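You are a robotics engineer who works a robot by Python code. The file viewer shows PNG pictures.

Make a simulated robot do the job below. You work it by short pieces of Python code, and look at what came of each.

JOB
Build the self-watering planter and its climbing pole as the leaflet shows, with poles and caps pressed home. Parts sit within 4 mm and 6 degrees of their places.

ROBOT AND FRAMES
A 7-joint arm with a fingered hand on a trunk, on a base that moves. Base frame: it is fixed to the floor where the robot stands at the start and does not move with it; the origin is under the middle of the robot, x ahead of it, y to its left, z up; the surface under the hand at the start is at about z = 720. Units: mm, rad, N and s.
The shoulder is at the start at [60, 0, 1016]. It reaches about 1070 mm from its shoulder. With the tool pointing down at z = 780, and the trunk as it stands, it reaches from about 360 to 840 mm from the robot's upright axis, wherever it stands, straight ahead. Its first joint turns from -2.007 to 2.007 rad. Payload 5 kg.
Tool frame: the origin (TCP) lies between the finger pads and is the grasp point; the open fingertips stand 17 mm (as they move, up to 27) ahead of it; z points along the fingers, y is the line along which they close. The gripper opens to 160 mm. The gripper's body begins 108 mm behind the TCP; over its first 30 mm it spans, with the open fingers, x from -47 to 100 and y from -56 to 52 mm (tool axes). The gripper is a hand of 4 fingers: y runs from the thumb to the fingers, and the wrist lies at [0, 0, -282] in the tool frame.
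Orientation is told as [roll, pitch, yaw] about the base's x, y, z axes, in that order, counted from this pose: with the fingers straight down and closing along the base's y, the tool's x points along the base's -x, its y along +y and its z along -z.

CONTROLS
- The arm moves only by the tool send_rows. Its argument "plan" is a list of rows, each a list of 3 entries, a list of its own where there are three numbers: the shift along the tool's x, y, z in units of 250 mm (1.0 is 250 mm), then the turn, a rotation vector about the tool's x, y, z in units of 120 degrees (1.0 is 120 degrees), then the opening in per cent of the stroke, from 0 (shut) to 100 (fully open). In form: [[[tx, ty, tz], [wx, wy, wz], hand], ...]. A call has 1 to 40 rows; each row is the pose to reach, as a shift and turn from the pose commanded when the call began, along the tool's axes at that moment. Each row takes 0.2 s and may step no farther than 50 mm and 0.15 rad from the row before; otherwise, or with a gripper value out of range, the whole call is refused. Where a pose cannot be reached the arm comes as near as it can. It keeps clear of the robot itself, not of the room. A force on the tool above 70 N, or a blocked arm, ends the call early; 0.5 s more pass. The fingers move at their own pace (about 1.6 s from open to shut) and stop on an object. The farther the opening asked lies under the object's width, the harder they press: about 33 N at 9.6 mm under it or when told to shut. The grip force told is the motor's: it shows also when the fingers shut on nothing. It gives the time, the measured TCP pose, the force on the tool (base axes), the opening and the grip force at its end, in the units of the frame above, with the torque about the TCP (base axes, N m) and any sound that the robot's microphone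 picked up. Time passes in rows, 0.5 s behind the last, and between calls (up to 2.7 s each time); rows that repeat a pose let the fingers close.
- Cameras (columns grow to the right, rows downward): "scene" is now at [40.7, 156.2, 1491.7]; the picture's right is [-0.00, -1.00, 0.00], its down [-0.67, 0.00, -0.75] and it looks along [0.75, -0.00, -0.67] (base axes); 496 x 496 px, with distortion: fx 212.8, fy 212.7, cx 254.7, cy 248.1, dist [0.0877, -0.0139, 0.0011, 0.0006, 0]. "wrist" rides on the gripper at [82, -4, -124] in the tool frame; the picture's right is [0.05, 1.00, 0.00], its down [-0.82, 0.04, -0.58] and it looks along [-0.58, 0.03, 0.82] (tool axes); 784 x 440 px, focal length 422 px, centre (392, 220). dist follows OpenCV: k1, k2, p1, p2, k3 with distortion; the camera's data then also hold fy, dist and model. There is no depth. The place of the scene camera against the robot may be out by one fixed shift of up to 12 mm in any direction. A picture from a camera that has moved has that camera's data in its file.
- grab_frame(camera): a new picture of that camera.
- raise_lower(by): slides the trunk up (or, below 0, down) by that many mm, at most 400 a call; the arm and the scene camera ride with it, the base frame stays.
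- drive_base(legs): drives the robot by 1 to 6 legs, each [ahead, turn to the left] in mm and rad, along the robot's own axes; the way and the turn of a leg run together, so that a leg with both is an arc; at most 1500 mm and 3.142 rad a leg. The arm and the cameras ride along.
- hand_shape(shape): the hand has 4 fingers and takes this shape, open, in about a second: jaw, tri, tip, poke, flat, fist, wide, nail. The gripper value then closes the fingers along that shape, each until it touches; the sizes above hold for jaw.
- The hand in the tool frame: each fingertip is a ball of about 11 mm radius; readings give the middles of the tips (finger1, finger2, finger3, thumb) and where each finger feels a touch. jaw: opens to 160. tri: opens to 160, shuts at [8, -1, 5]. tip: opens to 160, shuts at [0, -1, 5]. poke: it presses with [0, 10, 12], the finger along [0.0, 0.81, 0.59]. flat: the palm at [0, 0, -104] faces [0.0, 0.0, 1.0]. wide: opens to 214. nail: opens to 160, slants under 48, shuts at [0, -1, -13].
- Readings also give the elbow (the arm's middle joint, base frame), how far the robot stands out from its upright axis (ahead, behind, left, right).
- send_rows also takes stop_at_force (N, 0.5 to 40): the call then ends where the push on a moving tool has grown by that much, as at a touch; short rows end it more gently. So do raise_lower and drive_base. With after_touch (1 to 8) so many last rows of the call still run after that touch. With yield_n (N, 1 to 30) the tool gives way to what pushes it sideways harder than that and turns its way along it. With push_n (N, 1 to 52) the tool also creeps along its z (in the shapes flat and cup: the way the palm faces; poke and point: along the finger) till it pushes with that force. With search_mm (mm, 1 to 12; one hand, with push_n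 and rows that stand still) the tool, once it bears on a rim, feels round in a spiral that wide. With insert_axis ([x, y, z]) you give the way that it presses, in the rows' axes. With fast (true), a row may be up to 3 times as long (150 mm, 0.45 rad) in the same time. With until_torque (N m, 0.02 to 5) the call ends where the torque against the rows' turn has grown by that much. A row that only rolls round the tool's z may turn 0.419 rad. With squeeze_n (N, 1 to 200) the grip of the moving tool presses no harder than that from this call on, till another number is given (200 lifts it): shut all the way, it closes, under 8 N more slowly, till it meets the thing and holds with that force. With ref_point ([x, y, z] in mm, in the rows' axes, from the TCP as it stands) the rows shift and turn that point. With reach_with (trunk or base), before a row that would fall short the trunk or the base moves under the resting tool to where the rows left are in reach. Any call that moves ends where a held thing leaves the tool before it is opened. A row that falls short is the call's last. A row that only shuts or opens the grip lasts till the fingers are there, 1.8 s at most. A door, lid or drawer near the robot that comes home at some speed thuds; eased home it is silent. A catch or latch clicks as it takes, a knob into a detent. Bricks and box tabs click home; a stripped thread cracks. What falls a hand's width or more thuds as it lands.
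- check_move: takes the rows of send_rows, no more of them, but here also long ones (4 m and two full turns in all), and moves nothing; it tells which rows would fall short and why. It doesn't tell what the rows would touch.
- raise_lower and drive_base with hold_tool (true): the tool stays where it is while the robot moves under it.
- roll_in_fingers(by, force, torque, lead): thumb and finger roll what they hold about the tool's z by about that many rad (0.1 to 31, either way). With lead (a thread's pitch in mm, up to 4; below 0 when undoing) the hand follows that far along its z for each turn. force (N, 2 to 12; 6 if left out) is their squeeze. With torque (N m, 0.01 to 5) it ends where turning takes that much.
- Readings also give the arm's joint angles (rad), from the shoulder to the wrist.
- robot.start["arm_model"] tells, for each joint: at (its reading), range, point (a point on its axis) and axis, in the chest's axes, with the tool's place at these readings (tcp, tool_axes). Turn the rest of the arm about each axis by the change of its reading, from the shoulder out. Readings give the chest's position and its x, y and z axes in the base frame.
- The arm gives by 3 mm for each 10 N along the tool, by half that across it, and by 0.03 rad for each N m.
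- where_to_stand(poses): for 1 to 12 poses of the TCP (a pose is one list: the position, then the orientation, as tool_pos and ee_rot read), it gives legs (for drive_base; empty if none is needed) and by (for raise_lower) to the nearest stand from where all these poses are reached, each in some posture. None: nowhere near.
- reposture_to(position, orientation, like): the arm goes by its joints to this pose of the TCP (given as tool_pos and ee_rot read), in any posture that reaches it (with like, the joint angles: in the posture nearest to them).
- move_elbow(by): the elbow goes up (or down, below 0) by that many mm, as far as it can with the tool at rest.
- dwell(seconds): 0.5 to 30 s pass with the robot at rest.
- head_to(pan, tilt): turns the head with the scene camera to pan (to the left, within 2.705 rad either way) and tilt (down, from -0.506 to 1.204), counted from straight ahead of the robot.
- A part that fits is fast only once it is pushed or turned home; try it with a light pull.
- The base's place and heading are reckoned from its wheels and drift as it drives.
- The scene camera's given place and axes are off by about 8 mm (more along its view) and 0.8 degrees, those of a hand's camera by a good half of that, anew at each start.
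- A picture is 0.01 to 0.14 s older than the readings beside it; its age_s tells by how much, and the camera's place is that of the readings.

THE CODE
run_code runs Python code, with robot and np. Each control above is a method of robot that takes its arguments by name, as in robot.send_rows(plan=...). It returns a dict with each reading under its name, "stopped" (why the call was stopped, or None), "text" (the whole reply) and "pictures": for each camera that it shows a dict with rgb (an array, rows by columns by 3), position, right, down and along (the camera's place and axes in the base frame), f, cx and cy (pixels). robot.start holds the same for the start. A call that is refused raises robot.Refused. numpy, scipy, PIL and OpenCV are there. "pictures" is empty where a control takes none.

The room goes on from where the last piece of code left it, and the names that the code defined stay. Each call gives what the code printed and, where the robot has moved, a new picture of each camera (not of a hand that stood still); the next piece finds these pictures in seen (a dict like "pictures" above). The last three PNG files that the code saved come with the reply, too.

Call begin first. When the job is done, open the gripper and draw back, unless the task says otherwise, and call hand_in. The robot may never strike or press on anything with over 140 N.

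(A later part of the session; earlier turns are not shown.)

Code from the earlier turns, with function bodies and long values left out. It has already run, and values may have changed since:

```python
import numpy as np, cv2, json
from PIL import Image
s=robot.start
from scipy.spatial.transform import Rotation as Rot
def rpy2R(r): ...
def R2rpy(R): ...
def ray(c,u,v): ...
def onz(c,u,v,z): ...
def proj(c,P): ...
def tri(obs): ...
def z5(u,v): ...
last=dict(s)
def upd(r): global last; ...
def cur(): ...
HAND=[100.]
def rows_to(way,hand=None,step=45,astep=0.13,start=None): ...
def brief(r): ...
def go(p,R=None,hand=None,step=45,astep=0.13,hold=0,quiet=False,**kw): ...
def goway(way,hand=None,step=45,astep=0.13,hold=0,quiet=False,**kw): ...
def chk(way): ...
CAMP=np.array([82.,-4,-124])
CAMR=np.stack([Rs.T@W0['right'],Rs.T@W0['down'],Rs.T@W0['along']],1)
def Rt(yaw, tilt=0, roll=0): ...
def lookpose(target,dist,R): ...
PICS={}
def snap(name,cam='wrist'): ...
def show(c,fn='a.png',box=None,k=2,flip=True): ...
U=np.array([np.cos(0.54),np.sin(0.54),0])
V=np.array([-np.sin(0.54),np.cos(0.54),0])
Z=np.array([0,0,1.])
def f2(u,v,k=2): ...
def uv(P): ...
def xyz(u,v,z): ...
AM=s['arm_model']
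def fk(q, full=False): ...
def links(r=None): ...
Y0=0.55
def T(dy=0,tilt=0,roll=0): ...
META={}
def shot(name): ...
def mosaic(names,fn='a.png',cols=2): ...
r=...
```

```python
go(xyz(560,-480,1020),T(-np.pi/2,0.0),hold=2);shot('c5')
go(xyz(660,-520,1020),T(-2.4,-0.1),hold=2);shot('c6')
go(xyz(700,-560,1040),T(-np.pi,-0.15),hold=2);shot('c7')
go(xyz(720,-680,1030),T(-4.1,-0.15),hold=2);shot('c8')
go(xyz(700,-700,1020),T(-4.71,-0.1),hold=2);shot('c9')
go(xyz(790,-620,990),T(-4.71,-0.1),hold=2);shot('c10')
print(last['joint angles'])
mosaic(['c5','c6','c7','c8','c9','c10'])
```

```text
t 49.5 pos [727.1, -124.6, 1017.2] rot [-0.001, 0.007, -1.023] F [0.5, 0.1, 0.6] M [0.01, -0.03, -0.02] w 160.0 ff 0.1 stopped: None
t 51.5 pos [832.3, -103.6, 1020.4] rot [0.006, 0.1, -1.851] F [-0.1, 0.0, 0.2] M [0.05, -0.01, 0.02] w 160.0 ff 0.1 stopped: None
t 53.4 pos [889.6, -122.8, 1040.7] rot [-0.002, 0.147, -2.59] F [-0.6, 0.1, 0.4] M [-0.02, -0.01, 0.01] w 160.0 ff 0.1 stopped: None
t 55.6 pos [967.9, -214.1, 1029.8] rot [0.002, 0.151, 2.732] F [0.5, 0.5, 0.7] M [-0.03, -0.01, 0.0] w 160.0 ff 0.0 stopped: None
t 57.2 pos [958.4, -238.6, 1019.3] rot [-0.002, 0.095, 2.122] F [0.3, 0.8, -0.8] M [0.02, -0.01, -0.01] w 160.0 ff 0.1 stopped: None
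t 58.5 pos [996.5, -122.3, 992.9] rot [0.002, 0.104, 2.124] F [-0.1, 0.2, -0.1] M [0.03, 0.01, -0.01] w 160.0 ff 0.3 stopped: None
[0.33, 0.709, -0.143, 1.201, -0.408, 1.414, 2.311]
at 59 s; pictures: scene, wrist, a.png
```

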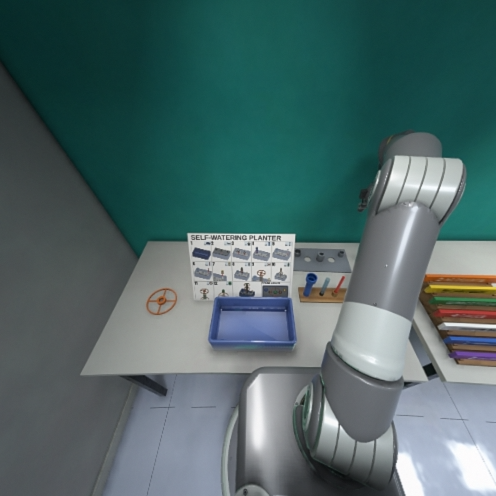

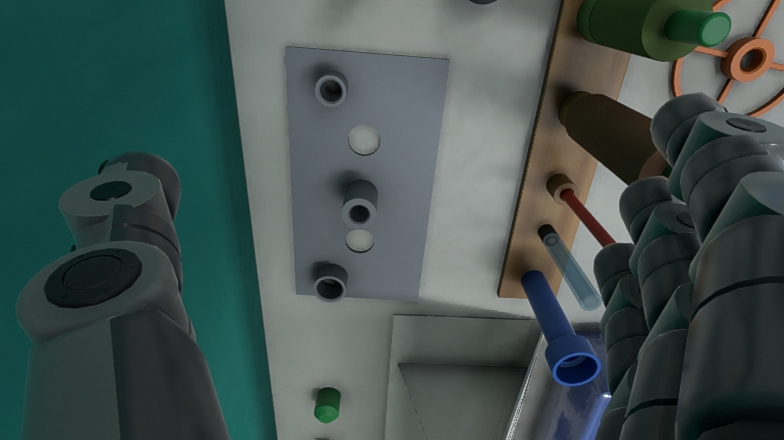

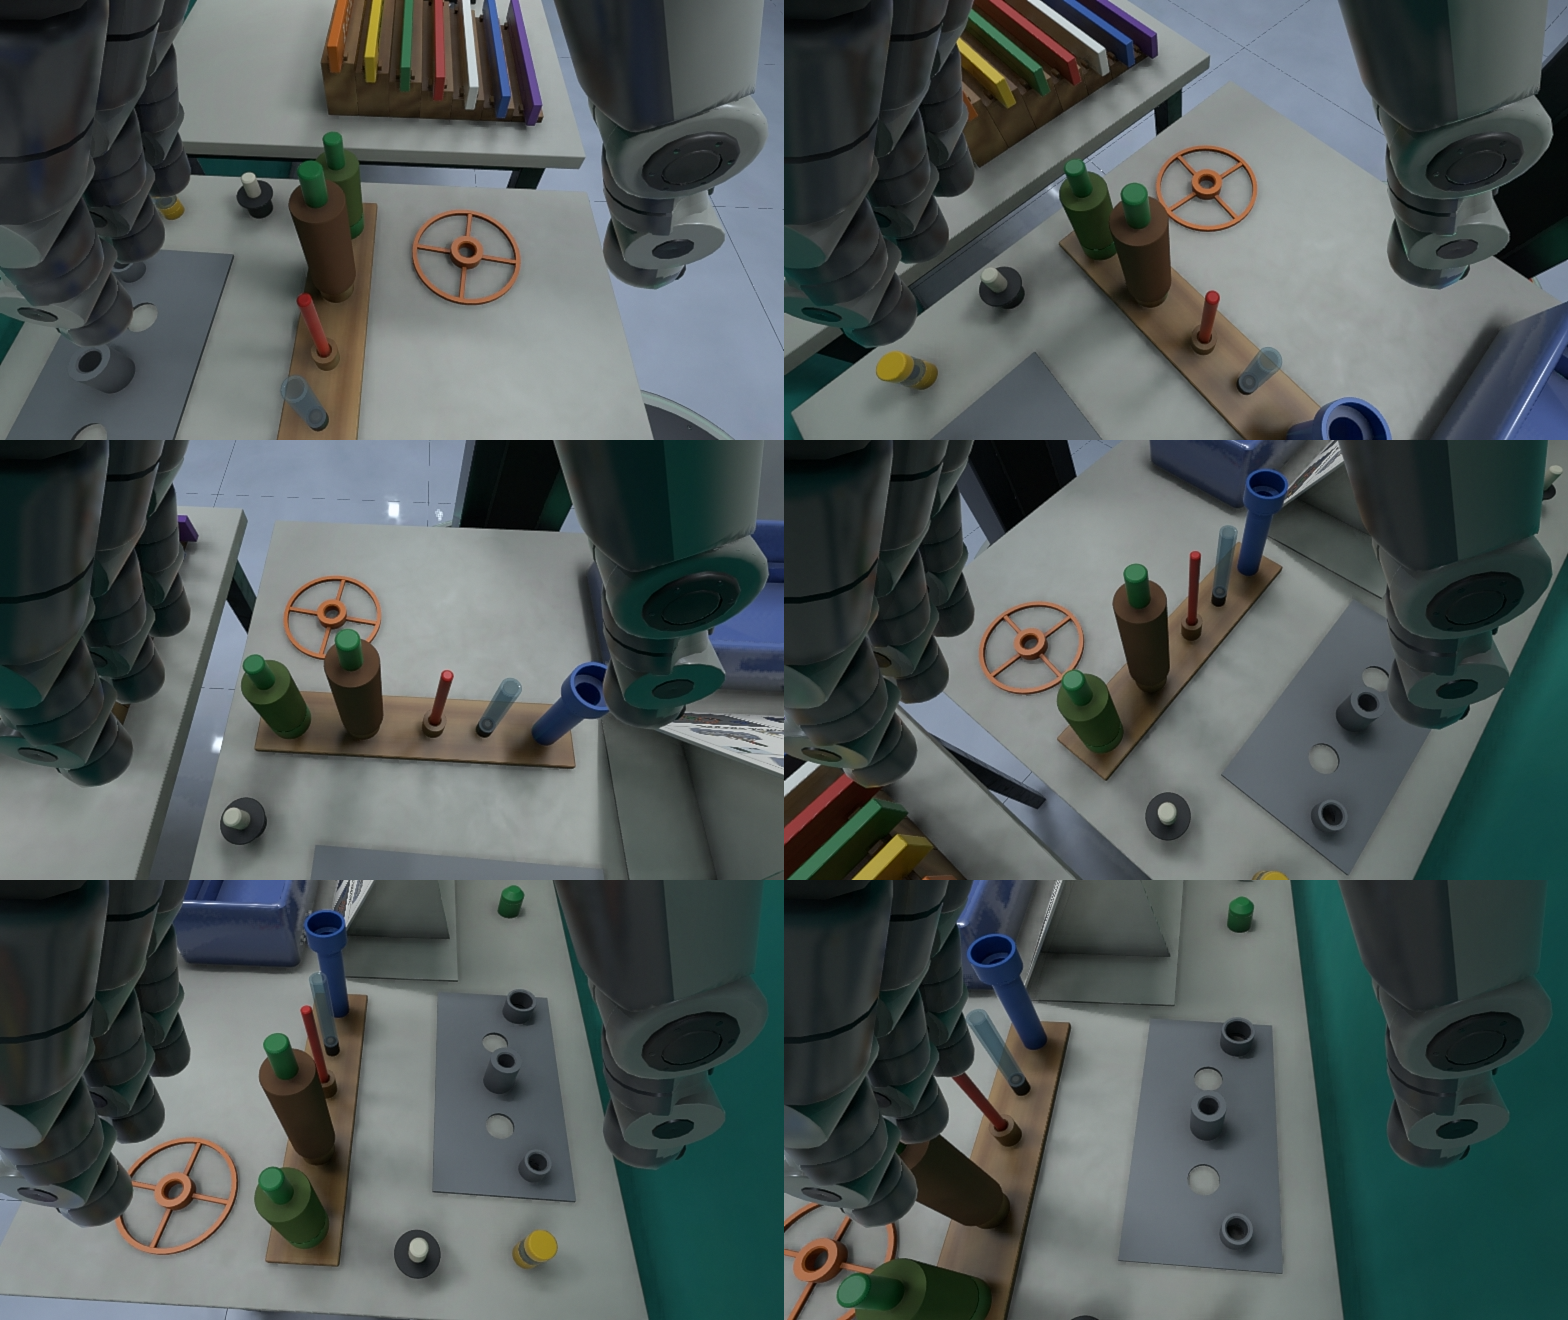

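```python
from scipy.optimize import least_squares
OBS={
'c1':((0,0),dict(BR=(289,168),FR=(399,174),FL=(380,403),BL=(241,391),hR=(336,226),hL=(321,319),cen=(324,256),small=(314,179),big=(281,360),wick=(415,105),yel=(331,110),red=(536,201),brown=(544,93),green=(520,68),blue=(549,342))),
'c2':((784,0),dict(BR=(1181,164),FR=(1259,253),FL=(1029,417),BL=(965,292),hR=(1160,242),hL=(1067,303),cen=(1110,254),small=(1181,189),big=(1000,301),wick=(1329,204),yel=(1250,144),red=(1302,407),brown=(1427,306))),
'c3':((0,440),dict(BR=(528,617),FR=(540,744),FL=(252,723),BL=(282,602),hR=(455,671),hL=(343,663),cen=(400,644),small=(509,637),big=(298,622),wick=(647,749))),
'c4':((784,440),dict(BR=(1269,586),FR=(1275,677),FL=(1037,662),BL=(1065,574),hR=(1207,624),hL=(1114,619),cen=(1160,596),small=(1250,594),big=(1077,584),wick=(1355,665),yel=(1328,591),red=(1171,708),brown=(1296,674),blue=(1003,704))),
'c5':((0,0),dict(FR=(234,255),hR=(143,318),cen=(91,359),wick=(248,177),red=(304,299),brown=(311,168),green=(333,138),wheel=(466,249))),
'c6':((784,0),dict(FR=(1036,353),wick=(990,274),yel=(893,366),red=(1212,296),brown=(1134,193),green=(1074,167),wheel=(1208,182))),
'c7':((0,440),dict(FR=(316,846),wick=(233,817),red=(447,676),brown=(347,639),green=(253,663),wheel=(332,610))),
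'c8':((784,440),dict(FR=(1222,774),BR=(1347,874),FL=(1351,599),hR=(1324,759),cen=(1368,703),small=(1331,816),wick=(1167,811),red=(1195,555),brown=(1135,572),green=(1073,681),blue=(1267,484),wheel=(1029,641))),
'c9':((0,880),dict(FR=(433,1192),BR=(575,1201),FL=(437,995),BL=(547,998),hR=(500,1126),cen=(505,1059),small=(537,1162),big=(520,999),wick=(418,1246),yel=(541,1245),red=(307,1010),brown=(275,1044),green=(269,1178),blue=(326,924),wheel=(175,1187))),
'c10':((784,880),dict(FR=(1119,1260),BR=(1282,1273),FL=(1151,1021),BL=(1272,1025),hR=(1204,1180),hL=(1209,1079),cen=(1210,1105),small=(1237,1228),big=(1238,1029),blue=(991,949),wheel=(818,1260)))}
OB={n:{k:(783-(v[0]-o[0]),439-(v[1]-o[1])) for k,v in d.items()} for n,(o,d) in OBS.items()}
def corr(c,he,dl=None):
    Rc=np.stack([c['right'],c['down'],c['along']],1)
    u_,_,vt=np.linalg.svd(Rc);Rc=u_@vt
    pos=c['position']+Rc@he[:3];R=Rc@Rot.from_rotvec(he[3:6]).as_matrix()
    if dl is not None:
        tcp=pos+R@(CAMR.T@(-CAMP));Q=Rot.from_rotvec(dl[3:6]).as_matrix()
        pos=tcp+dl[:3]+Q@(pos-tcp);R=Q@R
    return dict(position=pos,right=R[:,0],down=R[:,1],along=R[:,2],f=c['f']*(1+(he[6] if len(he)>6 else 0)),cx=c['cx']-0.5,cy=c['cy']-0.5,rgb=c['rgb'])
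names=list(OB);keys=sorted({k for d in OB.values() for k in d})
P0={k:tri([(PICS[n],*OB[n][k]) for n in names if k in OB[n]])[0] for k in keys}
def unpack(x): return x[:7],x[7:7+6*len(names)].reshape(-1,6),x[7+6*len(names):].reshape(-1,3)
def res(x):
    he,dl,P=unpack(x);r=[he[:3]/5,he[3:6]/0.01,he[6:]/0.003,(dl[:,:3]/0.8).ravel(),(dl[:,3:]/0.0025).ravel()]
    for i,n in enumerate(names):
        c=corr(PICS[n],he,dl[i]);ks=list(OB[n])
        r.append(((proj(c,P[[keys.index(k) for k in ks]])-np.array([OB[n][k] for k in ks]))/0.6).ravel())
    return np.concatenate(r)
x0=np.r_[np.zeros(7+6*len(names)),np.concatenate([P0[k] for k in keys])]
sol=least_squares(res,x0,loss='soft_l1',x_scale='jac')
he,dl,P=unpack(sol.x);sd=np.sqrt(np.diag(np.linalg.inv(sol.jac.T@sol.jac)))
np.set_printoptions(precision=4)
print('he',he,'\nsd',sd[:7],'rms',np.sqrt(np.mean(sol.fun**2)));print(dl)
np.set_printoptions(precision=2)
for k,p in zip(keys,P): print(k,uv(p),uv(P0[k]))
HE=he.copy();PT={k:p for k,p in zip(keys,P)};DL={n:d for n,d in zip(names,dl)}
```

```text
he [-3.7536  3.9851 -2.7569  0.0076 -0.0034  0.0028  0.0002] 
sd [0.8206 2.6279 4.4007 0.002  0.0026 0.0038 0.0026] rms 0.9226505542866463
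[[ 0.0204 -0.1171 -0.5104  0.0016  0.0008  0.0003]
 [-0.6476  0.39   -0.0274  0.      0.0006  0.0007]
 [ 0.539   0.1433  0.4111 -0.0009 -0.0015  0.0011]
 [ 0.0841 -0.5328  0.2986  0.0003 -0.0012 -0.0004]
 [ 0.2222  0.7128  0.0906  0.0005 -0.0001 -0.0002]
 [-0.4012 -0.1387  0.1389 -0.0011 -0.0006 -0.0007]
 [ 0.2096 -0.2841 -0.8611  0.0007 -0.0007  0.0005]
 [-1.936   0.0987  0.1165  0.0031  0.0004 -0.0011]
 [ 1.5847 -0.6116  0.5646 -0.0008  0.0008  0.0017]
 [-0.081   0.3594 -0.4698 -0.0014  0.0008 -0.0021]]
BL [ 892.17 -356.67  729.11] [ 889.66 -354.42  729.36]
BR [ 887.43 -632.18  728.65] [ 887.36 -630.22  725.08]
FL [ 747.46 -354.04  725.97] [ 745.14 -353.16  724.53]
FR [ 742.87 -629.59  727.52] [ 743.18 -629.15  725.62]
big [ 848.19 -386.16  755.78] [ 845.96 -383.99  755.51]
blue [ 617.7  -397.63  866.19] [ 615.2  -397.8   863.13]
brown [ 618.53 -593.69  923.53] [ 619.7  -594.97  919.21]
cen [ 817.07 -493.39  774.5 ] [ 816.33 -491.5   771.9 ]
green [ 619.06 -673.57  874.82] [ 620.84 -676.17  873.03]
hL [ 819.09 -434.79  727.12] [ 818.35 -432.2   726.81]
hR [ 817.05 -550.91  727.25] [ 816.45 -549.18  725.08]
red [ 618.68 -518.54  871.84] [ 619.23 -519.16  867.74]
small [ 845.48 -601.8   753.1 ] [ 845.46 -600.03  749.23]
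wheel [ 480.21 -645.17  738.92] [ 481.61 -648.01  740.46]
wick [ 726.18 -696.15  784.99] [ 727.47 -696.07  782.04]
yel [ 832.41 -687.58  778.96] [ 833.55 -685.02  777.98]
at 59 s; pictures: none, as the robot has not moved
```

```python
go(xyz(620,-480,1150),T(-2.6))
go(xyz(560,-150,1250),T(-0.6))
go(xyz(520,-100,1280),T(0.0,0.5),hold=1)
upd(robot.head_to(pan=0.15,tilt=0.5))
def sethand(h,n=2,**kw):
    HAND[0]=h
    r=upd(robot.send_rows(plan=[[[0,0,0],[0,0,0],float(h)]]*n,**kw));return r
tiles=[];wt=[]
for sh in ['tri','tip','nail']:
    r=upd(robot.hand_shape(shape=sh));print(sh,r['width'],r['fingertips'])
    for h in (45,25,10):
        r=sethand(h);print('  ',h,r['width'],r['fingertips'])
        c=robot.grab_frame(camera='scene')['pictures']['scene'];px=proj(c,last['tool_pos'])[0].astype(int)
        tiles.append(cv2.resize(c['rgb'][px[1]-100:px[1]+30,px[0]-65:px[0]+65],None,fx=3.6,fy=3.6,interpolation=cv2.INTER_CUBIC))
        wt.append(cv2.resize(robot.grab_frame(camera='wrist')['pictures']['wrist']['rgb'][::-1,::-1],None,fx=2/3,fy=2/3,interpolation=cv2.INTER_AREA))
Image.fromarray(np.vstack([np.hstack(tiles[i:i+3]) for i in (0,3,6)])).save('a.png')
Image.fromarray(np.vstack([np.hstack(wt[i:i+3]) for i in (0,3,6)])).save('b.png')
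```

```text
t 62.4 pos [779.5, -96.5, 1146.8] rot [-0.001, 0.008, -2.043] F [-0.3, -0.6, -1.7] M [0.02, 0.05, -0.02] w 160.0 ff 0.0 stopped: None
t 66.0 pos [555.2, 162.9, 1251.2] rot [-0.006, 0.0, -0.053] F [-0.3, 0.8, -0.7] M [-0.04, 0.0, 0.02] w 160.0 ff 0.2 stopped: None
t 69.3 pos [501.4, 182.2, 1277.4] rot [-0.005, -0.5, 0.549] F [-1.0, -0.3, -0.7] M [0.02, 0.0, 0.0] w 160.0 ff 0.1 stopped: None
tri 160.0 [[30.6, 90.2, 6.0], [-0.3, 90.1, 5.9], [-30.2, 121.6, -12.6], [0.5, -92.8, 3.9]]
   45 72.4 [[30.1, 46.3, 6.0], [0.6, 46.0, 5.5], [-30.1, 124.7, -16.0], [0.6, -48.7, 4.1]]
   25 39.9 [[29.9, 29.5, 6.0], [-0.2, 30.0, 6.4], [-30.8, 123.7, -15.0], [-0.5, -31.8, 4.2]]
   10 15.2 [[29.5, 17.9, 6.8], [0.4, 17.9, 6.1], [-29.7, 123.5, -14.2], [0.3, -20.7, 3.7]]
tip 159.6 [[29.6, 121.5, -10.6], [-0.1, 89.0, 6.6], [-30.4, 124.6, -14.8], [-0.1, -90.2, 4.9]]
   45 72.5 [[30.6, 124.4, -14.8], [-0.6, 46.1, 6.1], [-30.4, 124.6, -14.8], [0.8, -49.6, 3.9]]
   25 39.8 [[30.6, 124.4, -14.8], [-0.1, 29.3, 6.3], [-30.4, 124.6, -14.8], [0.1, -31.9, 3.9]]
   10 16.9 [[30.3, 121.7, -12.3], [-0.1, 18.2, 6.0], [-30.3, 121.3, -11.6], [-0.2, -19.4, 3.4]]
nail 159.9 [[30.3, 121.7, -12.3], [0.0, 88.7, 6.9], [-30.5, 121.1, -12.0], [0.6, -89.8, 6.0]]
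   45 71.9 [[29.7, 123.7, -15.0], [0.1, 46.2, 6.4], [-30.7, 125.2, -15.6], [0.6, -49.1, 3.7]]
   25 39.9 [[30.6, 122.5, -13.1], [-0.4, 31.7, -12.2], [-29.9, 121.6, -11.5], [-0.7, -33.1, -13.7]]
   10 14.8 [[29.6, 118.7, -9.3], [0.7, 18.2, -12.3], [-30.2, 125.1, -15.3], [0.8, -19.8, -14.1]]
at 91 s; pictures: scene, wrist, a.png, b.png
```

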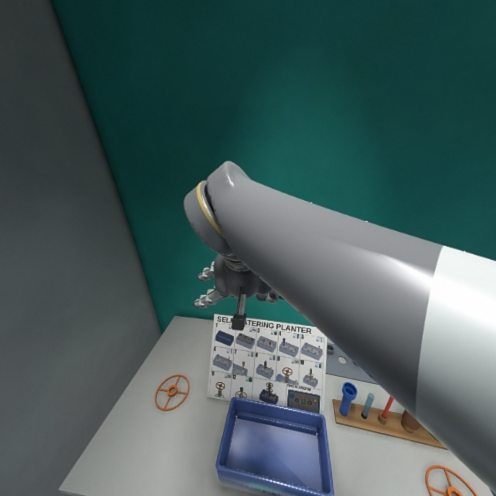

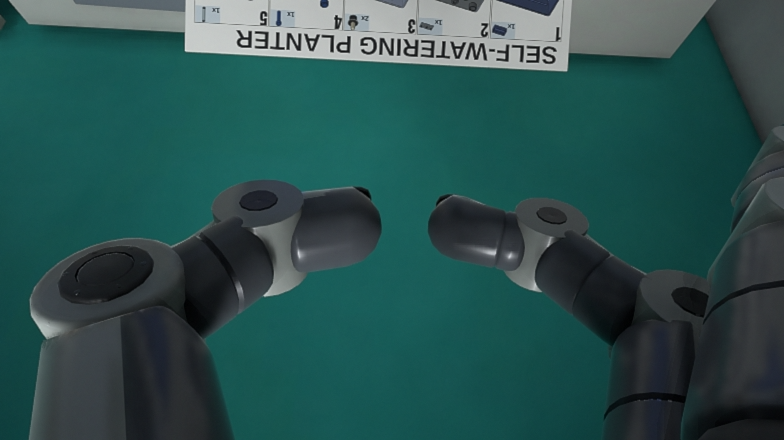

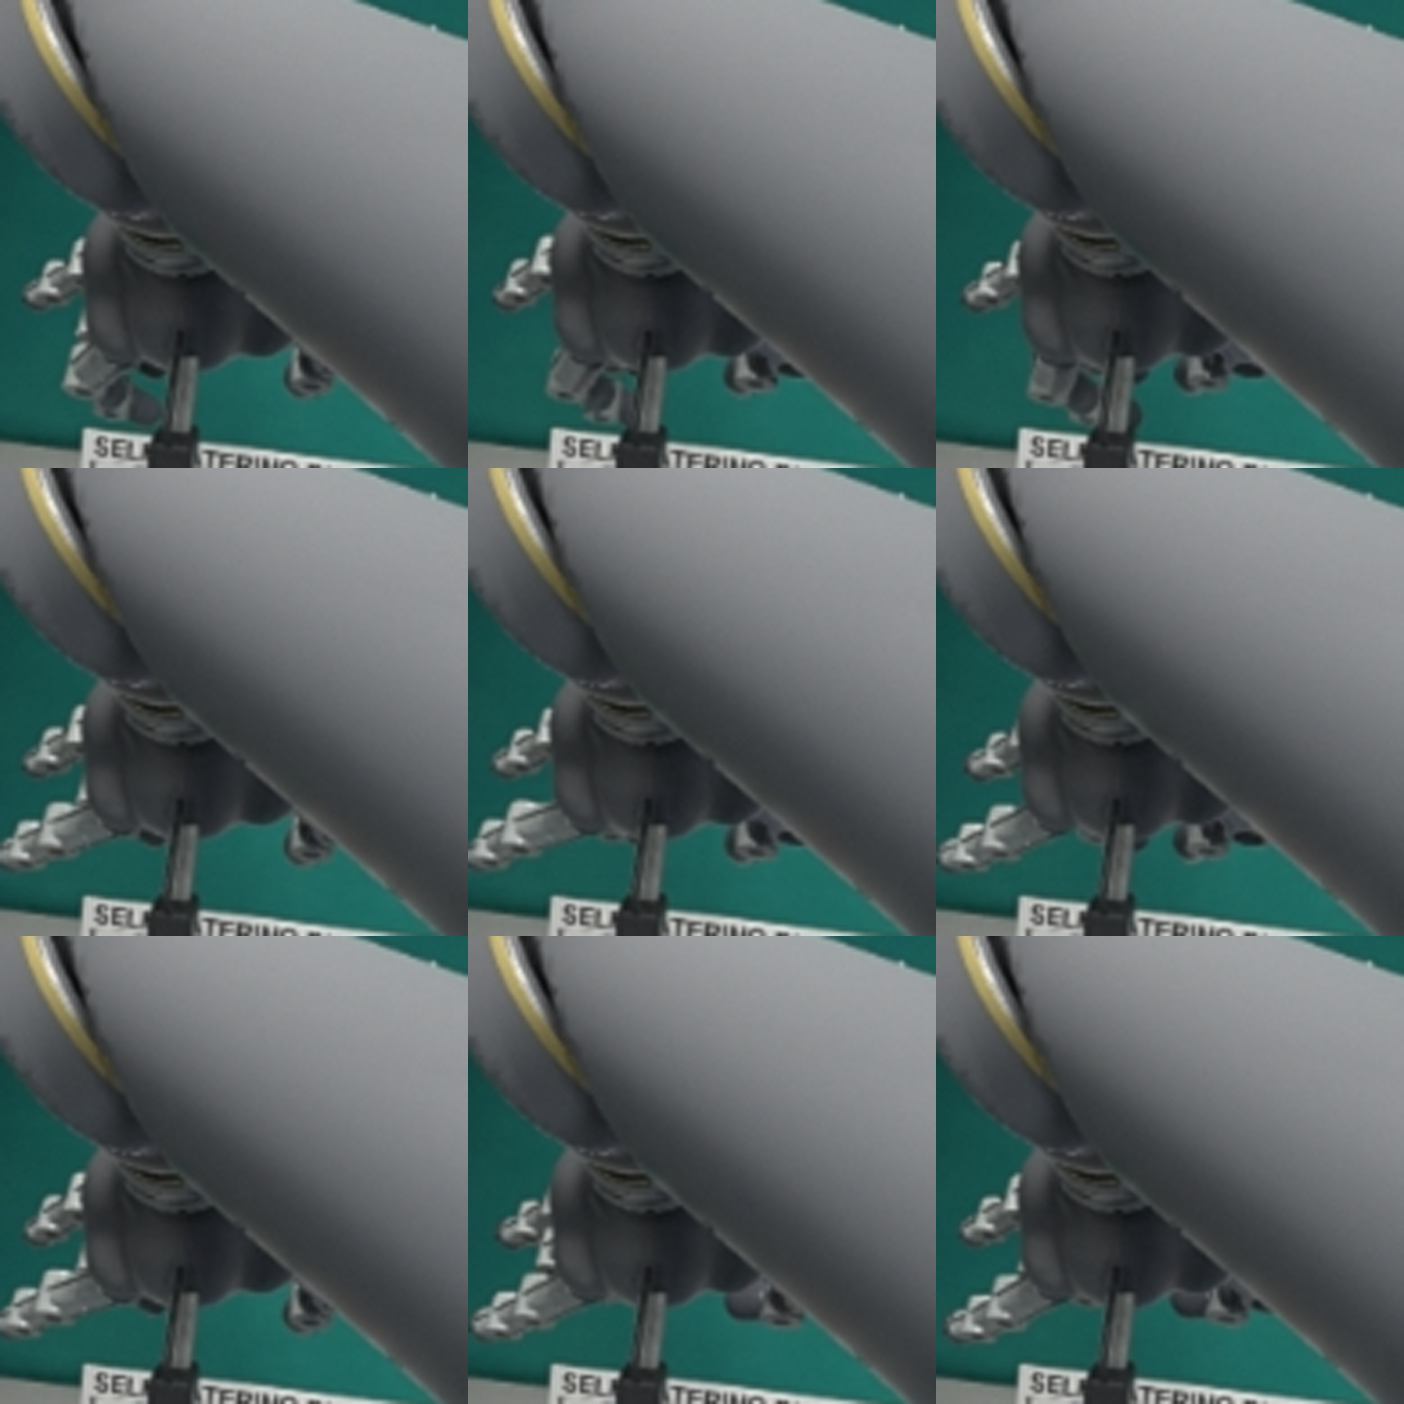

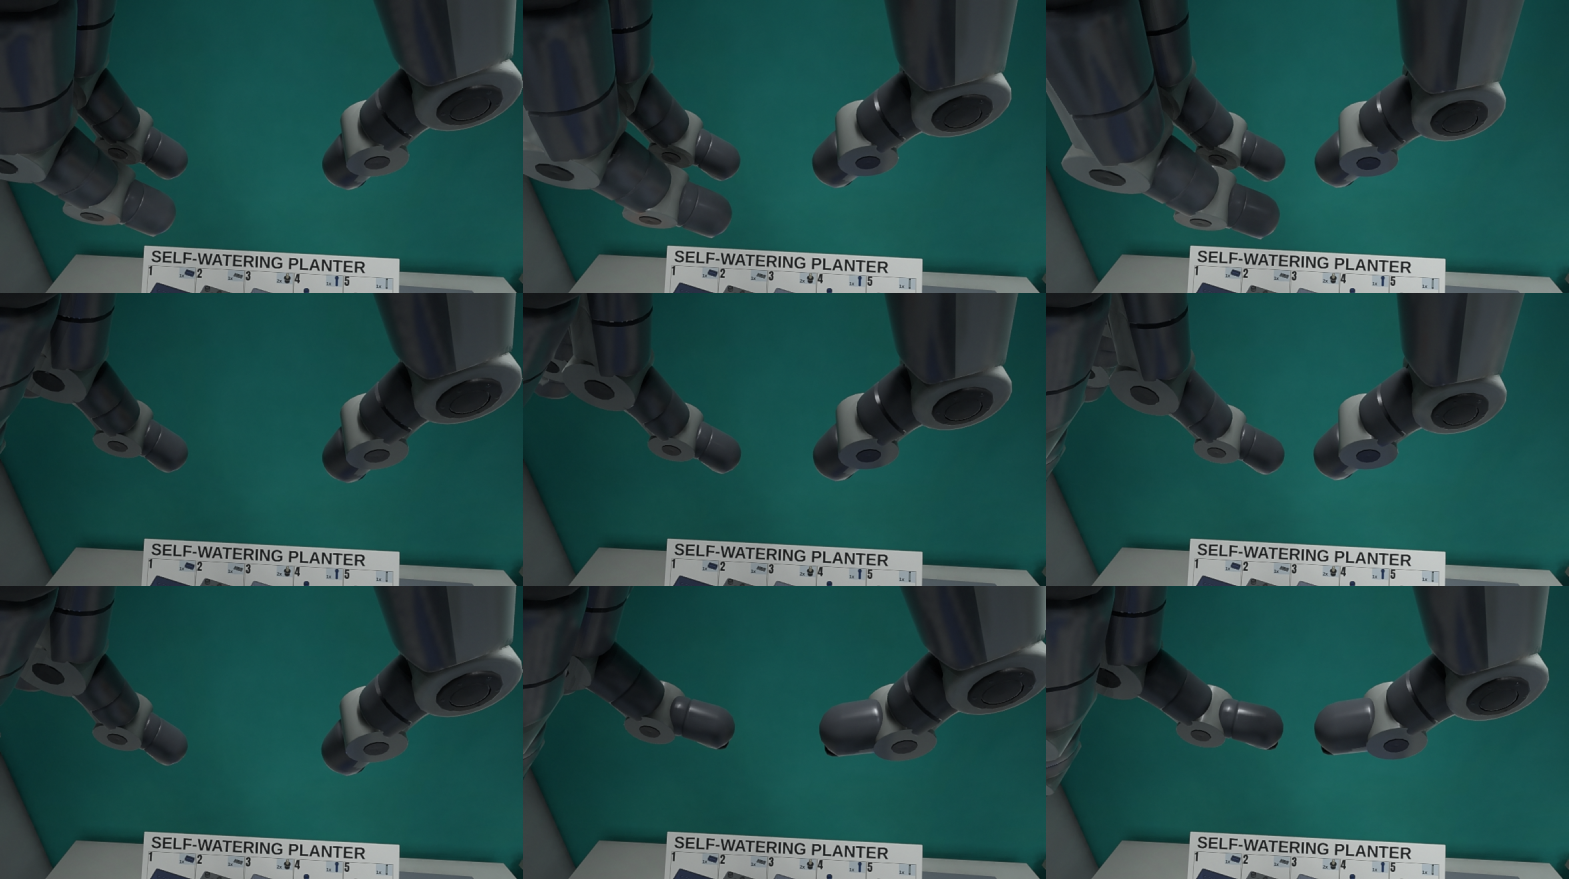

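```python
upd(robot.hand_shape(shape='jaw'));HAND[0]=100
upd(robot.head_to(pan=-0.1,tilt=0.85))
go(xyz(420,-165,1080),T(0,-0.2),hold=2);shot('t1')
go(xyz(460,-90,1040),T(-0.8,-0.15),hold=2);shot('t2')
go(xyz(470,-20,1020),T(-np.pi/2,-0.1),hold=2);shot('t3')
go(xyz(560,-165,1080),T(-np.pi,-0.2),hold=2);shot('t4')
print(last['joint angles'])
go(xyz(500,-320,1040),T(-4.2,-0.1),hold=2);shot('t5')
print(last['joint angles'])
go(xyz(480,-320,1020),T(-4.6,-0.1),hold=2);shot('t6')
print(last['joint angles'])
mosaic(['t1','t2','t3','t4','t5','t6'])
```

```text
t 94.6 pos [443.8, 72.3, 1080.9] rot [0.003, 0.202, 0.551] F [-0.4, 0.4, 0.4] M [-0.03, 0.03, 0.03] w 159.5 ff 0.1 stopped: None
t 96.5 pos [440.1, 160.5, 1041.2] rot [-0.001, 0.149, -0.253] F [0.1, -0.3, -0.8] M [0.03, -0.02, -0.01] w 159.5 ff 0.0 stopped: None
t 98.4 pos [412.5, 223.8, 1019.5] rot [0.005, 0.098, -1.018] F [-0.4, -1.0, 0.0] M [0.0, -0.01, 0.0] w 159.5 ff 0.0 stopped: None
t 101.6 pos [566.9, 147.6, 1078.4] rot [-0.004, 0.197, -2.596] F [0.4, 0.7, -1.1] M [-0.03, 0.0, 0.01] w 159.5 ff 0.0 stopped: None
[-0.438, -0.11, 0.007, 2.115, -0.408, 1.124, 1.777]
t 103.8 pos [593.5, -17.4, 1040.2] rot [-0.005, 0.1, 2.64] F [-0.2, 0.1, 0.9] M [-0.03, -0.05, -0.03] w 159.5 ff 0.2 stopped: None
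[-0.236, -0.234, -0.119, 2.321, -0.466, 1.19, 2.498]
t 105.3 pos [575.9, -26.9, 1019.5] rot [0.004, 0.105, 2.232] F [-0.2, -0.5, 0.6] M [-0.01, 0.0, -0.02] w 159.5 ff 0.1 stopped: None
[-0.175, -0.222, -0.047, 2.37, -0.459, 1.18, 2.922]
at 105 s; pictures: scene, wrist, a.png
```

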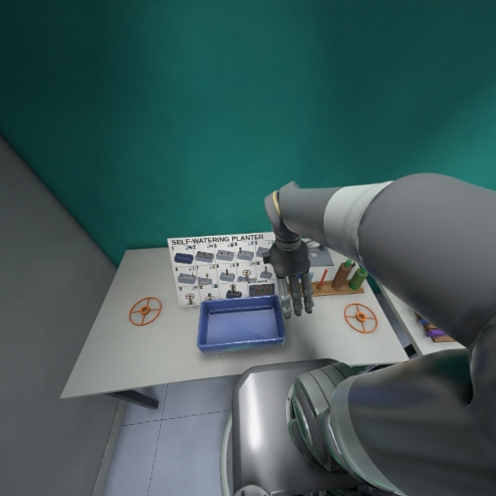

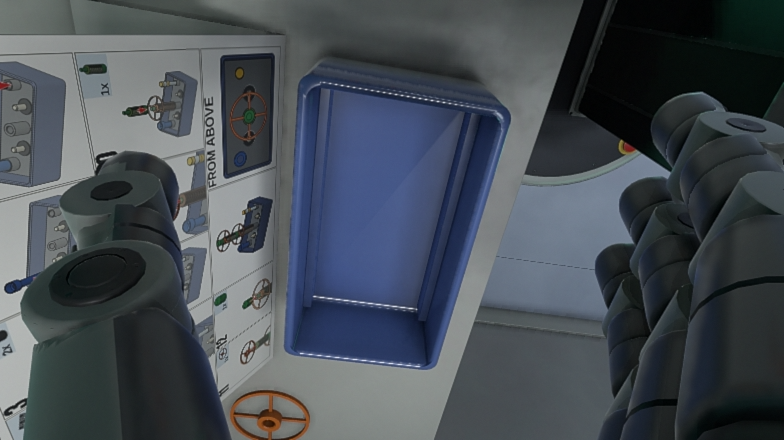

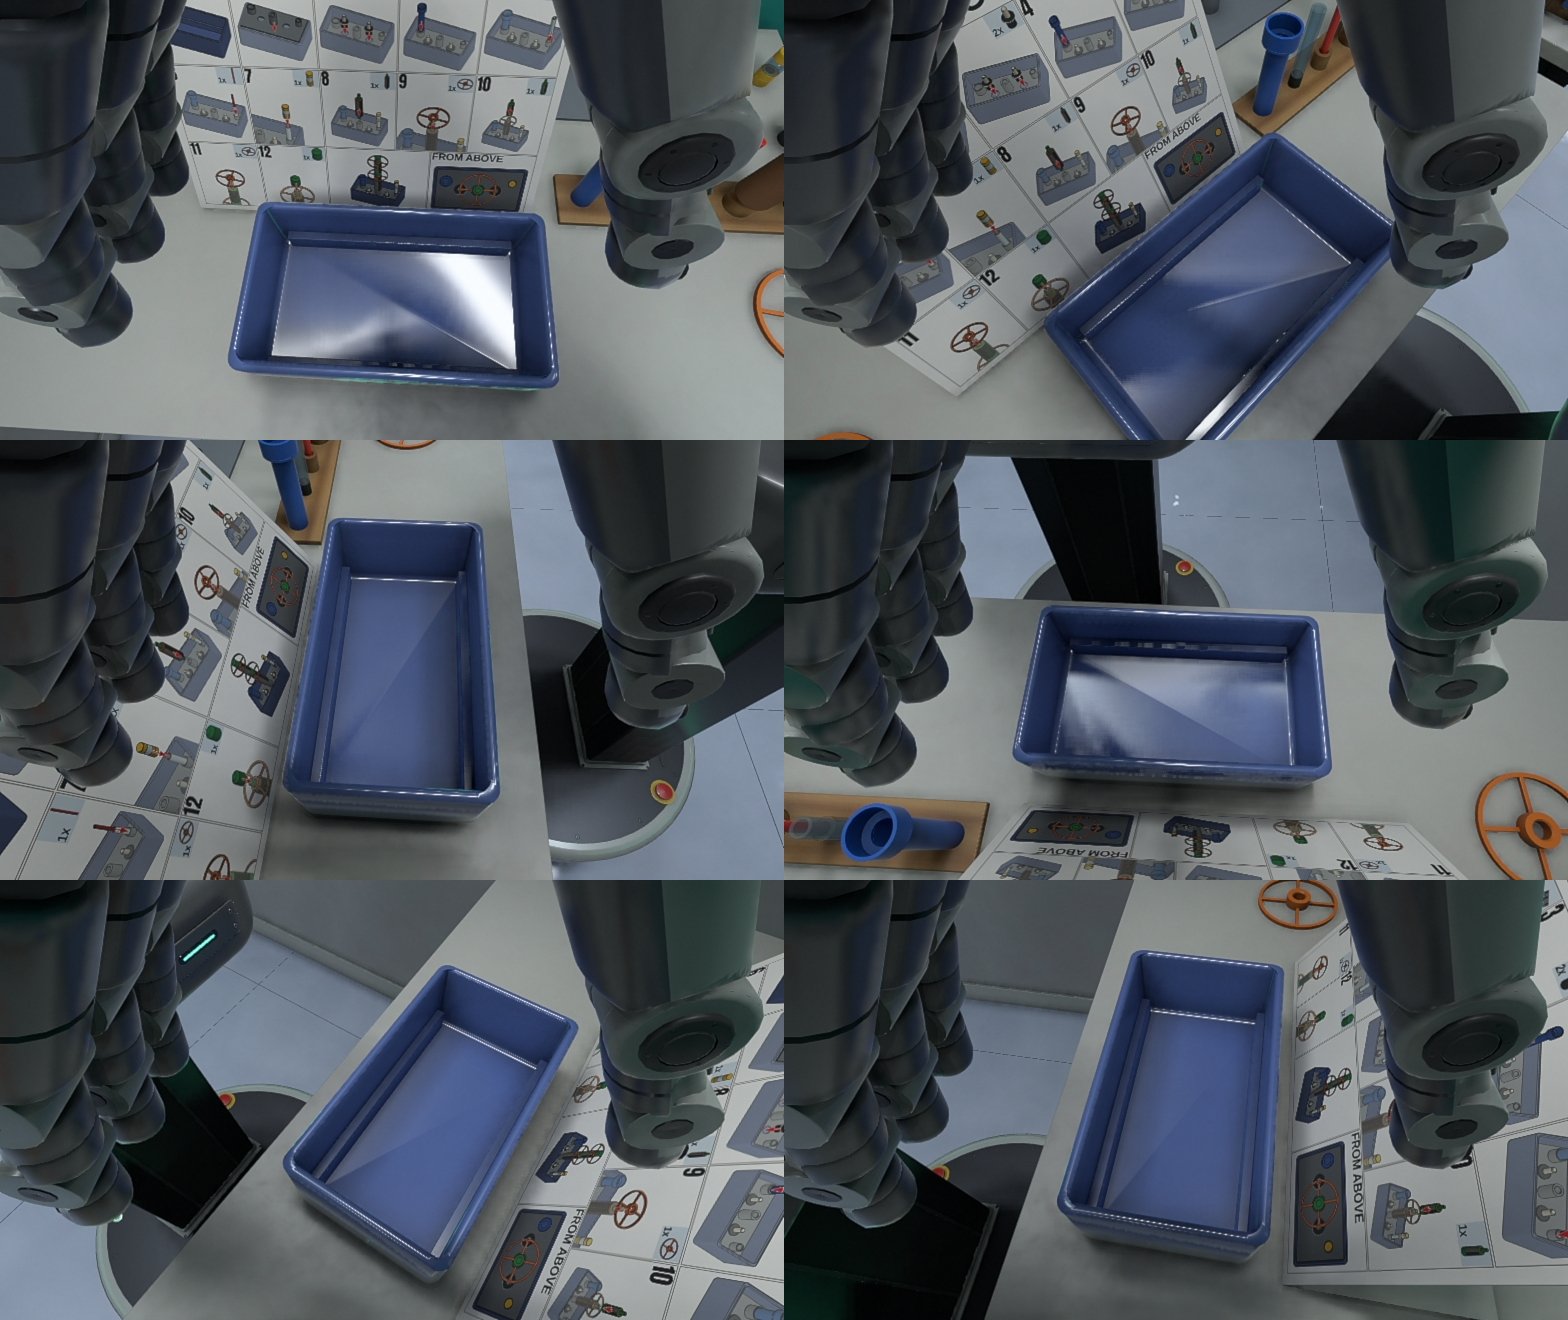

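```python
go(xyz(490,-400,1000),T(-2.6),hand=20)
go(xyz(470,-460,900),T(-np.pi/2))
go(xyz(470,-460,765),T(-np.pi/2),hold=2)
print(last['fingertips'])
r=go(xyz(470,-460,728),T(-np.pi/2),step=2,stop_at_force=3);print(r['text'])
r=upd(robot.dwell(seconds=0.5));brief(r);print(r['fingertips'],links())
```

```text
t 108.9 pos [626.9, -91.3, 1000.6] rot [-0.008, 0.001, -2.046] F [0.4, -0.2, -0.5] M [0.02, 0.02, 0.0] w 31.7 ff 0.1 stopped: None
t 110.8 pos [640.3, -154.5, 899.2] rot [-0.001, -0.003, -1.028] F [0.3, 0.2, -0.1] M [0.0, 0.02, -0.02] w 31.7 ff 0.1 stopped: None
t 112.1 pos [639.5, -151.8, 764.3] rot [0.001, -0.005, -1.019] F [0.7, -0.4, -0.2] M [-0.01, 0.03, -0.02] w 31.7 ff 0.1 stopped: None
[[30.2, 25.6, 6.2], [0.0, 26.1, 5.9], [-30.8, 25.6, 6.0], [0.3, -28.2, 3.8]]
t 115.7 pos [640.4, -152.5, 738.7] rot [0.003, 0.001, -1.02] F [0.9, 0.3, 0.8] M [-0.02, 0.05, 0.01] w 32.5 ff 0.1 stopped: stopped in row 15: the force on the tool changed by as much as was asked; the commanded pose now lies on the row's line, as far along as the tool got
time_s: 115.7
tool_pos: [640.4, -152.5, 738.7]
ee_rot: [0.003, 0.001, -1.02]
force: [0.9, 0.3, 0.8]
moment: [-0.02, 0.05, 0.01]
width: 32.5
finger_force: 0.1
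shape: jaw
fingertips: [[30.2, 25.6, 6.2], [0.0, 26.1, 5.9], [-30.8, 25.6, 6.0], [0.3, -28.2, 3.8]]
touch: [-, -, -, [-3.6, -32.4, 18.3]]
joint angles: [0.215, 0.557, -0.222, 2.482, 0.773, 0.19, -1.253]
elbow: [549.9, -124.9, 1403.1]
joints allow a turn about the tool's z of: [5.061, -3.665]
trunk travel left (down, up): [-705.0, 285.0]
robot x, y, heading: [271.7, -226.0, 0.559]
stands out: [426.0, 302.0, 345.0, 345.0]
chest position: [272.0, -228.2, 1096.3]
chest axes: [[0.8465, 0.5324, 0.0], [-0.5324, 0.8465, 0.0], [0.0, 0.0001, 1.0]]
head pan, tilt: [-0.099, 0.848]
stopped in row 15: the force on the tool changed by as much as was asked; the commanded pose now lies on the row's line, as far along as the tool got
t 116.2 pos [640.5, -152.6, 739.0] rot [0.003, 0.001, -1.02] F [0.5, 0.1, 1.7] M [-0.06, -0.01, 0.01] w 31.5 ff 0.0 stopped: None
[[30.2, 25.6, 6.2], [0.0, 26.1, 5.9], [-30.8, 25.6, 6.0], [0.3, -28.2, 3.8]] [array([ 175.86, -334.29, 1096.4 ]), array([ 406.99, -388.46, 1404.44]), array([ 468.03, -461.5 , 1020.91]), array([ 468.92, -461.12,  739.22])]
at 116 s; pictures: scene, wrist
```

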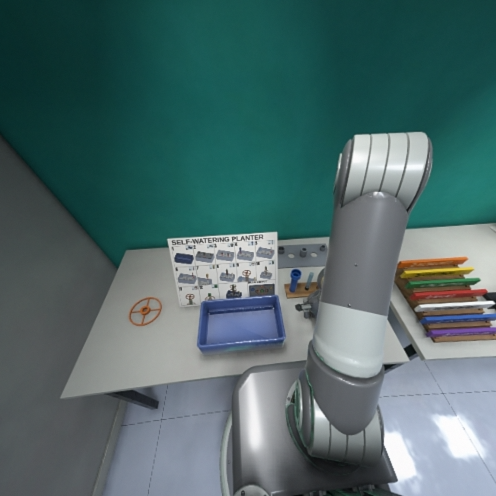

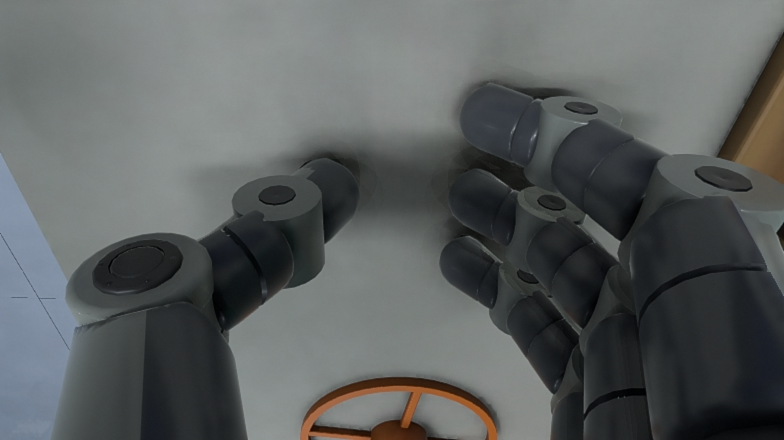

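```python
cT=shot('touch');TIPS=np.array(last['fingertips'])
def toolcam(he,rgb=None):
    c=dict(position=np.array([82,-3.8,-124.6]),right=CAMR[:,0],down=CAMR[:,1],along=CAMR[:,2],f=422.3,cx=392.,cy=220.,rgb=rgb)
    return corr(c,he)
def sphere_outline(c,ctr,r,n=60):
    d=ctr-c['position'];L=np.linalg.norm(d);d/=L;a=np.cross(d,[0.3,0.1,1]);a/=np.linalg.norm(a);b=np.cross(d,a)
    t=np.linspace(0,2*np.pi,n);rr=r*np.sqrt(1-(r/L)**2)
    return ctr-d*r*r/L+rr*(np.outer(np.cos(t),a)+np.outer(np.sin(t),b))
def overlay(c,curves,fn='a.png',box=None,k=3,flip=True,gain=1.0,ret=False):
    box=box or (0,0,784,440)
    box=(max(0,int(box[0])),max(0,int(box[1])),min(784,int(box[2])),min(440,int(box[3])))
    im=np.clip(c['rgb'][box[1]:box[3],box[0]:box[2]]*gain,0,255).astype(np.uint8)
    im=cv2.resize(im,None,fx=k,fy=k,interpolation=cv2.INTER_CUBIC)
    cols=[(255,255,0),(255,0,255),(0,255,255),(255,80,0),(0,255,0)]
    for i,cv in enumerate(curves):
        px=(proj(c,cv)-box[:2]+0.5)*k-0.5
        for q in px:
            if np.all(np.abs(q)<1e4): cv2.circle(im,(int(round(q[0]*16)),int(round(q[1]*16))),14,cols[i%5],-1,cv2.LINE_AA,4)
    if flip: im=im[::-1,::-1]
    if ret: return np.ascontiguousarray(im)
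    Image.fromarray(np.ascontiguousarray(im)).save(fn)
he0=HE.copy()
# shift along tool z by +4 (so that the scene sinks to the touched height)
he1=HE.copy();he1[:3]+=CAMR.T@np.array([0,0,4.0])
for he_,fn in ((he1,'a.png'),):
    c=toolcam(he_,cT['rgb']);print(c['position'])
    overlay(c,[sphere_outline(c,t,11) for t in TIPS],fn,box=(270,60,580,330),k=4,gain=1.8)
```

```text
[  80.15   -7.46 -125.15]
at 116 s; pictures: a.png
```

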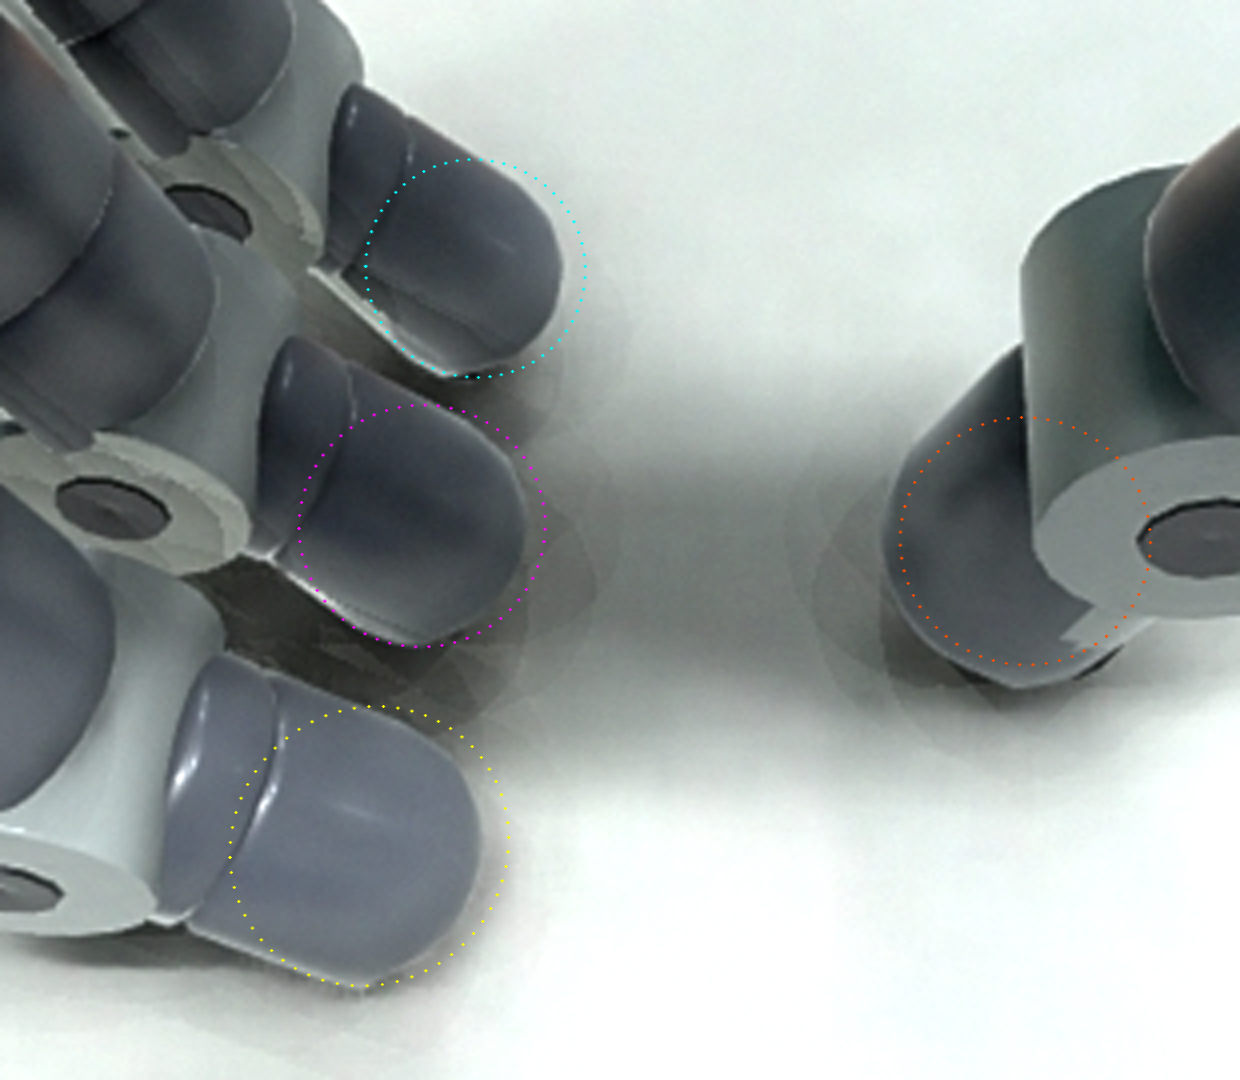

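```python
go(xyz(480,-460,960),T(-np.pi/2),hand=100)
from scipy.ndimage import map_coordinates, gaussian_filter
# finger mask for the fully open jaw (raw picture coordinates)
FM=np.zeros((440,784),np.uint8)
cv2.fillPoly(FM,[np.array([(0,440),(10,300),(55,230),(55,190),(100,148),(160,146),(186,175),(190,310),(236,440)]),np.array([(590,440),(588,250),(612,232),(614,180),(650,165),(645,110),(680,88),(784,100),(784,440)])],1)
def feat(c,kind):
    im=c['rgb'].astype(float)
    if kind=='gray': f=im.mean(2)
    elif kind=='blue': f=im[...,2]-im[...,0]
    elif kind=='orange': f=im[...,0]-im[...,2]
    elif kind=='green': f=im[...,1]-(im[...,0]+im[...,2])/2
    elif kind=='red': f=im[...,0]-im[...,1]
    elif kind=='rgb': return np.stack([gaussian_filter(im[...,i],0.6) for i in range(3)],2)
    return gaussian_filter(f,0.6)[...,None]
def find_edges(F,px,nrm,rng=4,pol=0,thr=3,mask=None):
    ts=np.arange(-rng-1,rng+1.01,0.25);out=[];ok=[]
    for p,n in zip(px,nrm):
        q=p+np.outer(ts,n)
        if q[:,0].min()<1 or q[:,0].max()>F.shape[1]-2 or q[:,1].min()<1 or q[:,1].max()>F.shape[0]-2 or (mask is not None and mask[int(p[1]),int(p[0])]):
            out.append(p);ok.append(False);continue
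        v=np.stack([map_coordinates(F[...,i],[q[:,1],q[:,0]],order=1) for i in range(F.shape[2])],1)
        g=(v[8:]-v[:-8])/2;t=ts[4:-4]
        g=np.linalg.norm(g,axis=1) if pol==0 else pol*g[:,0]
        i=int(np.argmax(g*(1-0.3*(t/rng)**2)))
        if g[i]<thr or i==0 or i==len(g)-1: out.append(p);ok.append(False);continue
        lo,hi=max(0,i-4),min(len(g),i+5);w=np.clip(g[lo:hi]-0.7*g[i],0,None)
        out.append(p+n*(w@t[lo:hi])/w.sum());ok.append(True)
    return np.array(out),np.array(ok)
def fitmodel(gen,x0,views,he=None,rngs=(6,3,2),free_he=False,prior=None,sp=0.8,sr=0.0025,verbose=True,mask='open',sig=1.0):
    """gen(x,cam,name)-> list of (pts Nx3, nearby pts Nx3 (outward), kind, pol)"""
    he=HE.copy() if he is None else he.copy();x=np.array(x0,float);nx=len(x);dl=np.zeros((len(views),6));Fc={}
    for rng in rngs:
        M=[]
        for i,n in enumerate(views):
            c=corr(PICS[n],he,dl[i]);m=[]
            for pts,tan,out,kind,pol in gen(x,c,n):
                if (n,kind) not in Fc: Fc[n,kind]=feat(c,kind)
                px=proj(c,pts);tg=proj(c,pts+tan*0.1)-px;nr=np.stack([tg[:,1],-tg[:,0]],1);nr/=np.linalg.norm(nr,axis=1)[:,None]+1e-12
                nr*=np.sign(np.sum(nr*(proj(c,pts+out*0.1)-px),1))[:,None]
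                e,ok=find_edges(Fc[n,kind],px,nr,rng,pol,mask=FM if mask=='open' else None);m.append((e,nr,ok))
            M.append(m)
        def rs(y,data=False):
            x_=y[:nx];dl_=y[nx:nx+6*len(views)].reshape(-1,6);he_=np.r_[y[-6:],0] if free_he else he
            r=[]
            for i,n in enumerate(views):
                c=corr(PICS[n],he_,dl_[i])
                for (pts,*_),(e,nr,ok) in zip(gen(x_,c,n),M[i]):
                    r.append(np.sum((proj(c,pts)-e)*nr,1)[ok])
            d=np.concatenate(r)
            if data: return d
            d=d/0.4;d=np.sign(d)*np.sqrt(np.log1p(d*d))*0.4/sig
            r=[d,(dl_[:,:3]/sp).ravel(),(dl_[:,3:]/sr).ravel()]
            if free_he: r+=[he_[:3]/5,he_[3:6]/0.01]
            if prior is not None: r.append(np.atleast_1d(prior(x_)))
            return np.concatenate(r)
        y0=np.r_[x,dl.ravel(),he[:6] if free_he else []]
        sol=least_squares(rs,y0,x_scale='jac',max_nfev=25,diff_step=None)
        x=sol.x[:nx];dl=sol.x[nx:nx+6*len(views)].reshape(-1,6)
        if free_he: he=np.r_[sol.x[-6:],0]
    d=rs(sol.x,True);sd=np.sqrt(np.diag(np.linalg.pinv(sol.jac.T@sol.jac)))
    if verbose: print('x',x,'\nsd',sd[:nx],'n',len(d),'med',round(np.median(abs(d)),2))
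    return x,he,{n:d_ for n,d_ in zip(views,dl)}
def circ(ctr,r,n=36,a0=0,a1=2*np.pi):
    t=np.linspace(a0,a1,n,endpoint=False)+(a1-a0)/n/2;e=np.outer(np.cos(t),U)+np.outer(np.sin(t),V)
    return ctr+r*e,np.cross(Z,e),e
def seg(a,b,out,n=20,f0=0.1,f1=0.9):
    t=np.linspace(f0,f1,n);d=(b-a)/np.linalg.norm(b-a)
    return a+np.outer(t,b-a),np.tile(d,(n,1)),np.tile(out,(n,1))
def axes(a): return U*np.cos(a)+V*np.sin(a),-U*np.sin(a)+V*np.cos(a)
def gen_tub(x,c,n):
    ctr=xyz(x[0],x[1],x[2]);e1,e2=axes(x[3]);a,b,rr=x[4:7];res=[]
    c0=PICS[n]['position']-xyz(465,-172,0)
    for o,t,h,l in ((e1,e2,a,b),(-e1,e2,a,b),(e2,e1,b,a),(-e2,e1,b,a)):
        if c0@np.round(o@U)*U@np.ones(3)*0 if False else (c0@(np.round(o@U)*U+np.round(o@V)*V))>(70 if abs(o@U)>0.5 else 135): continue
        m=ctr+o*h;d=m-c['position'];d-=t*(d@t);nn=np.cross(d,t);nn/=np.linalg.norm(nn);nn*=np.sign(nn@o)
        res.append((*seg(m-t*l+nn*rr,m+t*l+nn*rr,nn,24,0.12,0.88),'blue',-1))
    return res
HE=he1.copy();HE[6]=0
np.set_printoptions(precision=3)
TV=['t1','t2','t3','t4','t5','t6']
xt,_,dlt=fitmodel(gen_tub,[465,-172,817,0.0,78,143,4],TV,rngs=(14,6,3),prior=lambda x:(x[6]-4)/2)
print(np.array(list(dlt.values())))
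ims=[overlay(corr(PICS[n],HE,dlt[n]),[g[0] for g in gen_tub(xt,corr(PICS[n],HE,dlt[n]),n)],box=(190,20,600,420),k=2,ret=True) for n in ('t1','t3')]
Image.fromarray(np.hstack(ims)).save('a.png')
```

```text
t 117.7 pos [645.0, -148.6, 963.6] rot [0.008, 0.003, -1.021] F [0.4, 0.5, 0.0] M [-0.01, 0.01, 0.01] w 159.6 ff 0.0 stopped: None
x [ 467.211 -168.311  817.795    0.004   81.194  145.997    3.404] 
sd [0.437 0.514 1.492 0.001 1.775 1.794 1.935] n 420 med 0.08
[[ 0.139 -0.231  0.176 -0.001 -0.001 -0.   ]
 [-0.305 -0.044  0.197 -0.     0.     0.   ]
 [-0.228 -0.629  0.049 -0.002 -0.    -0.002]
 [-0.008  0.647 -0.675  0.002 -0.    -0.001]
 [ 0.183  0.368  0.069  0.001 -0.    -0.   ]
 [ 0.219 -0.111  0.184  0.    -0.     0.   ]]
at 118 s; pictures: scene, wrist, a.png
```

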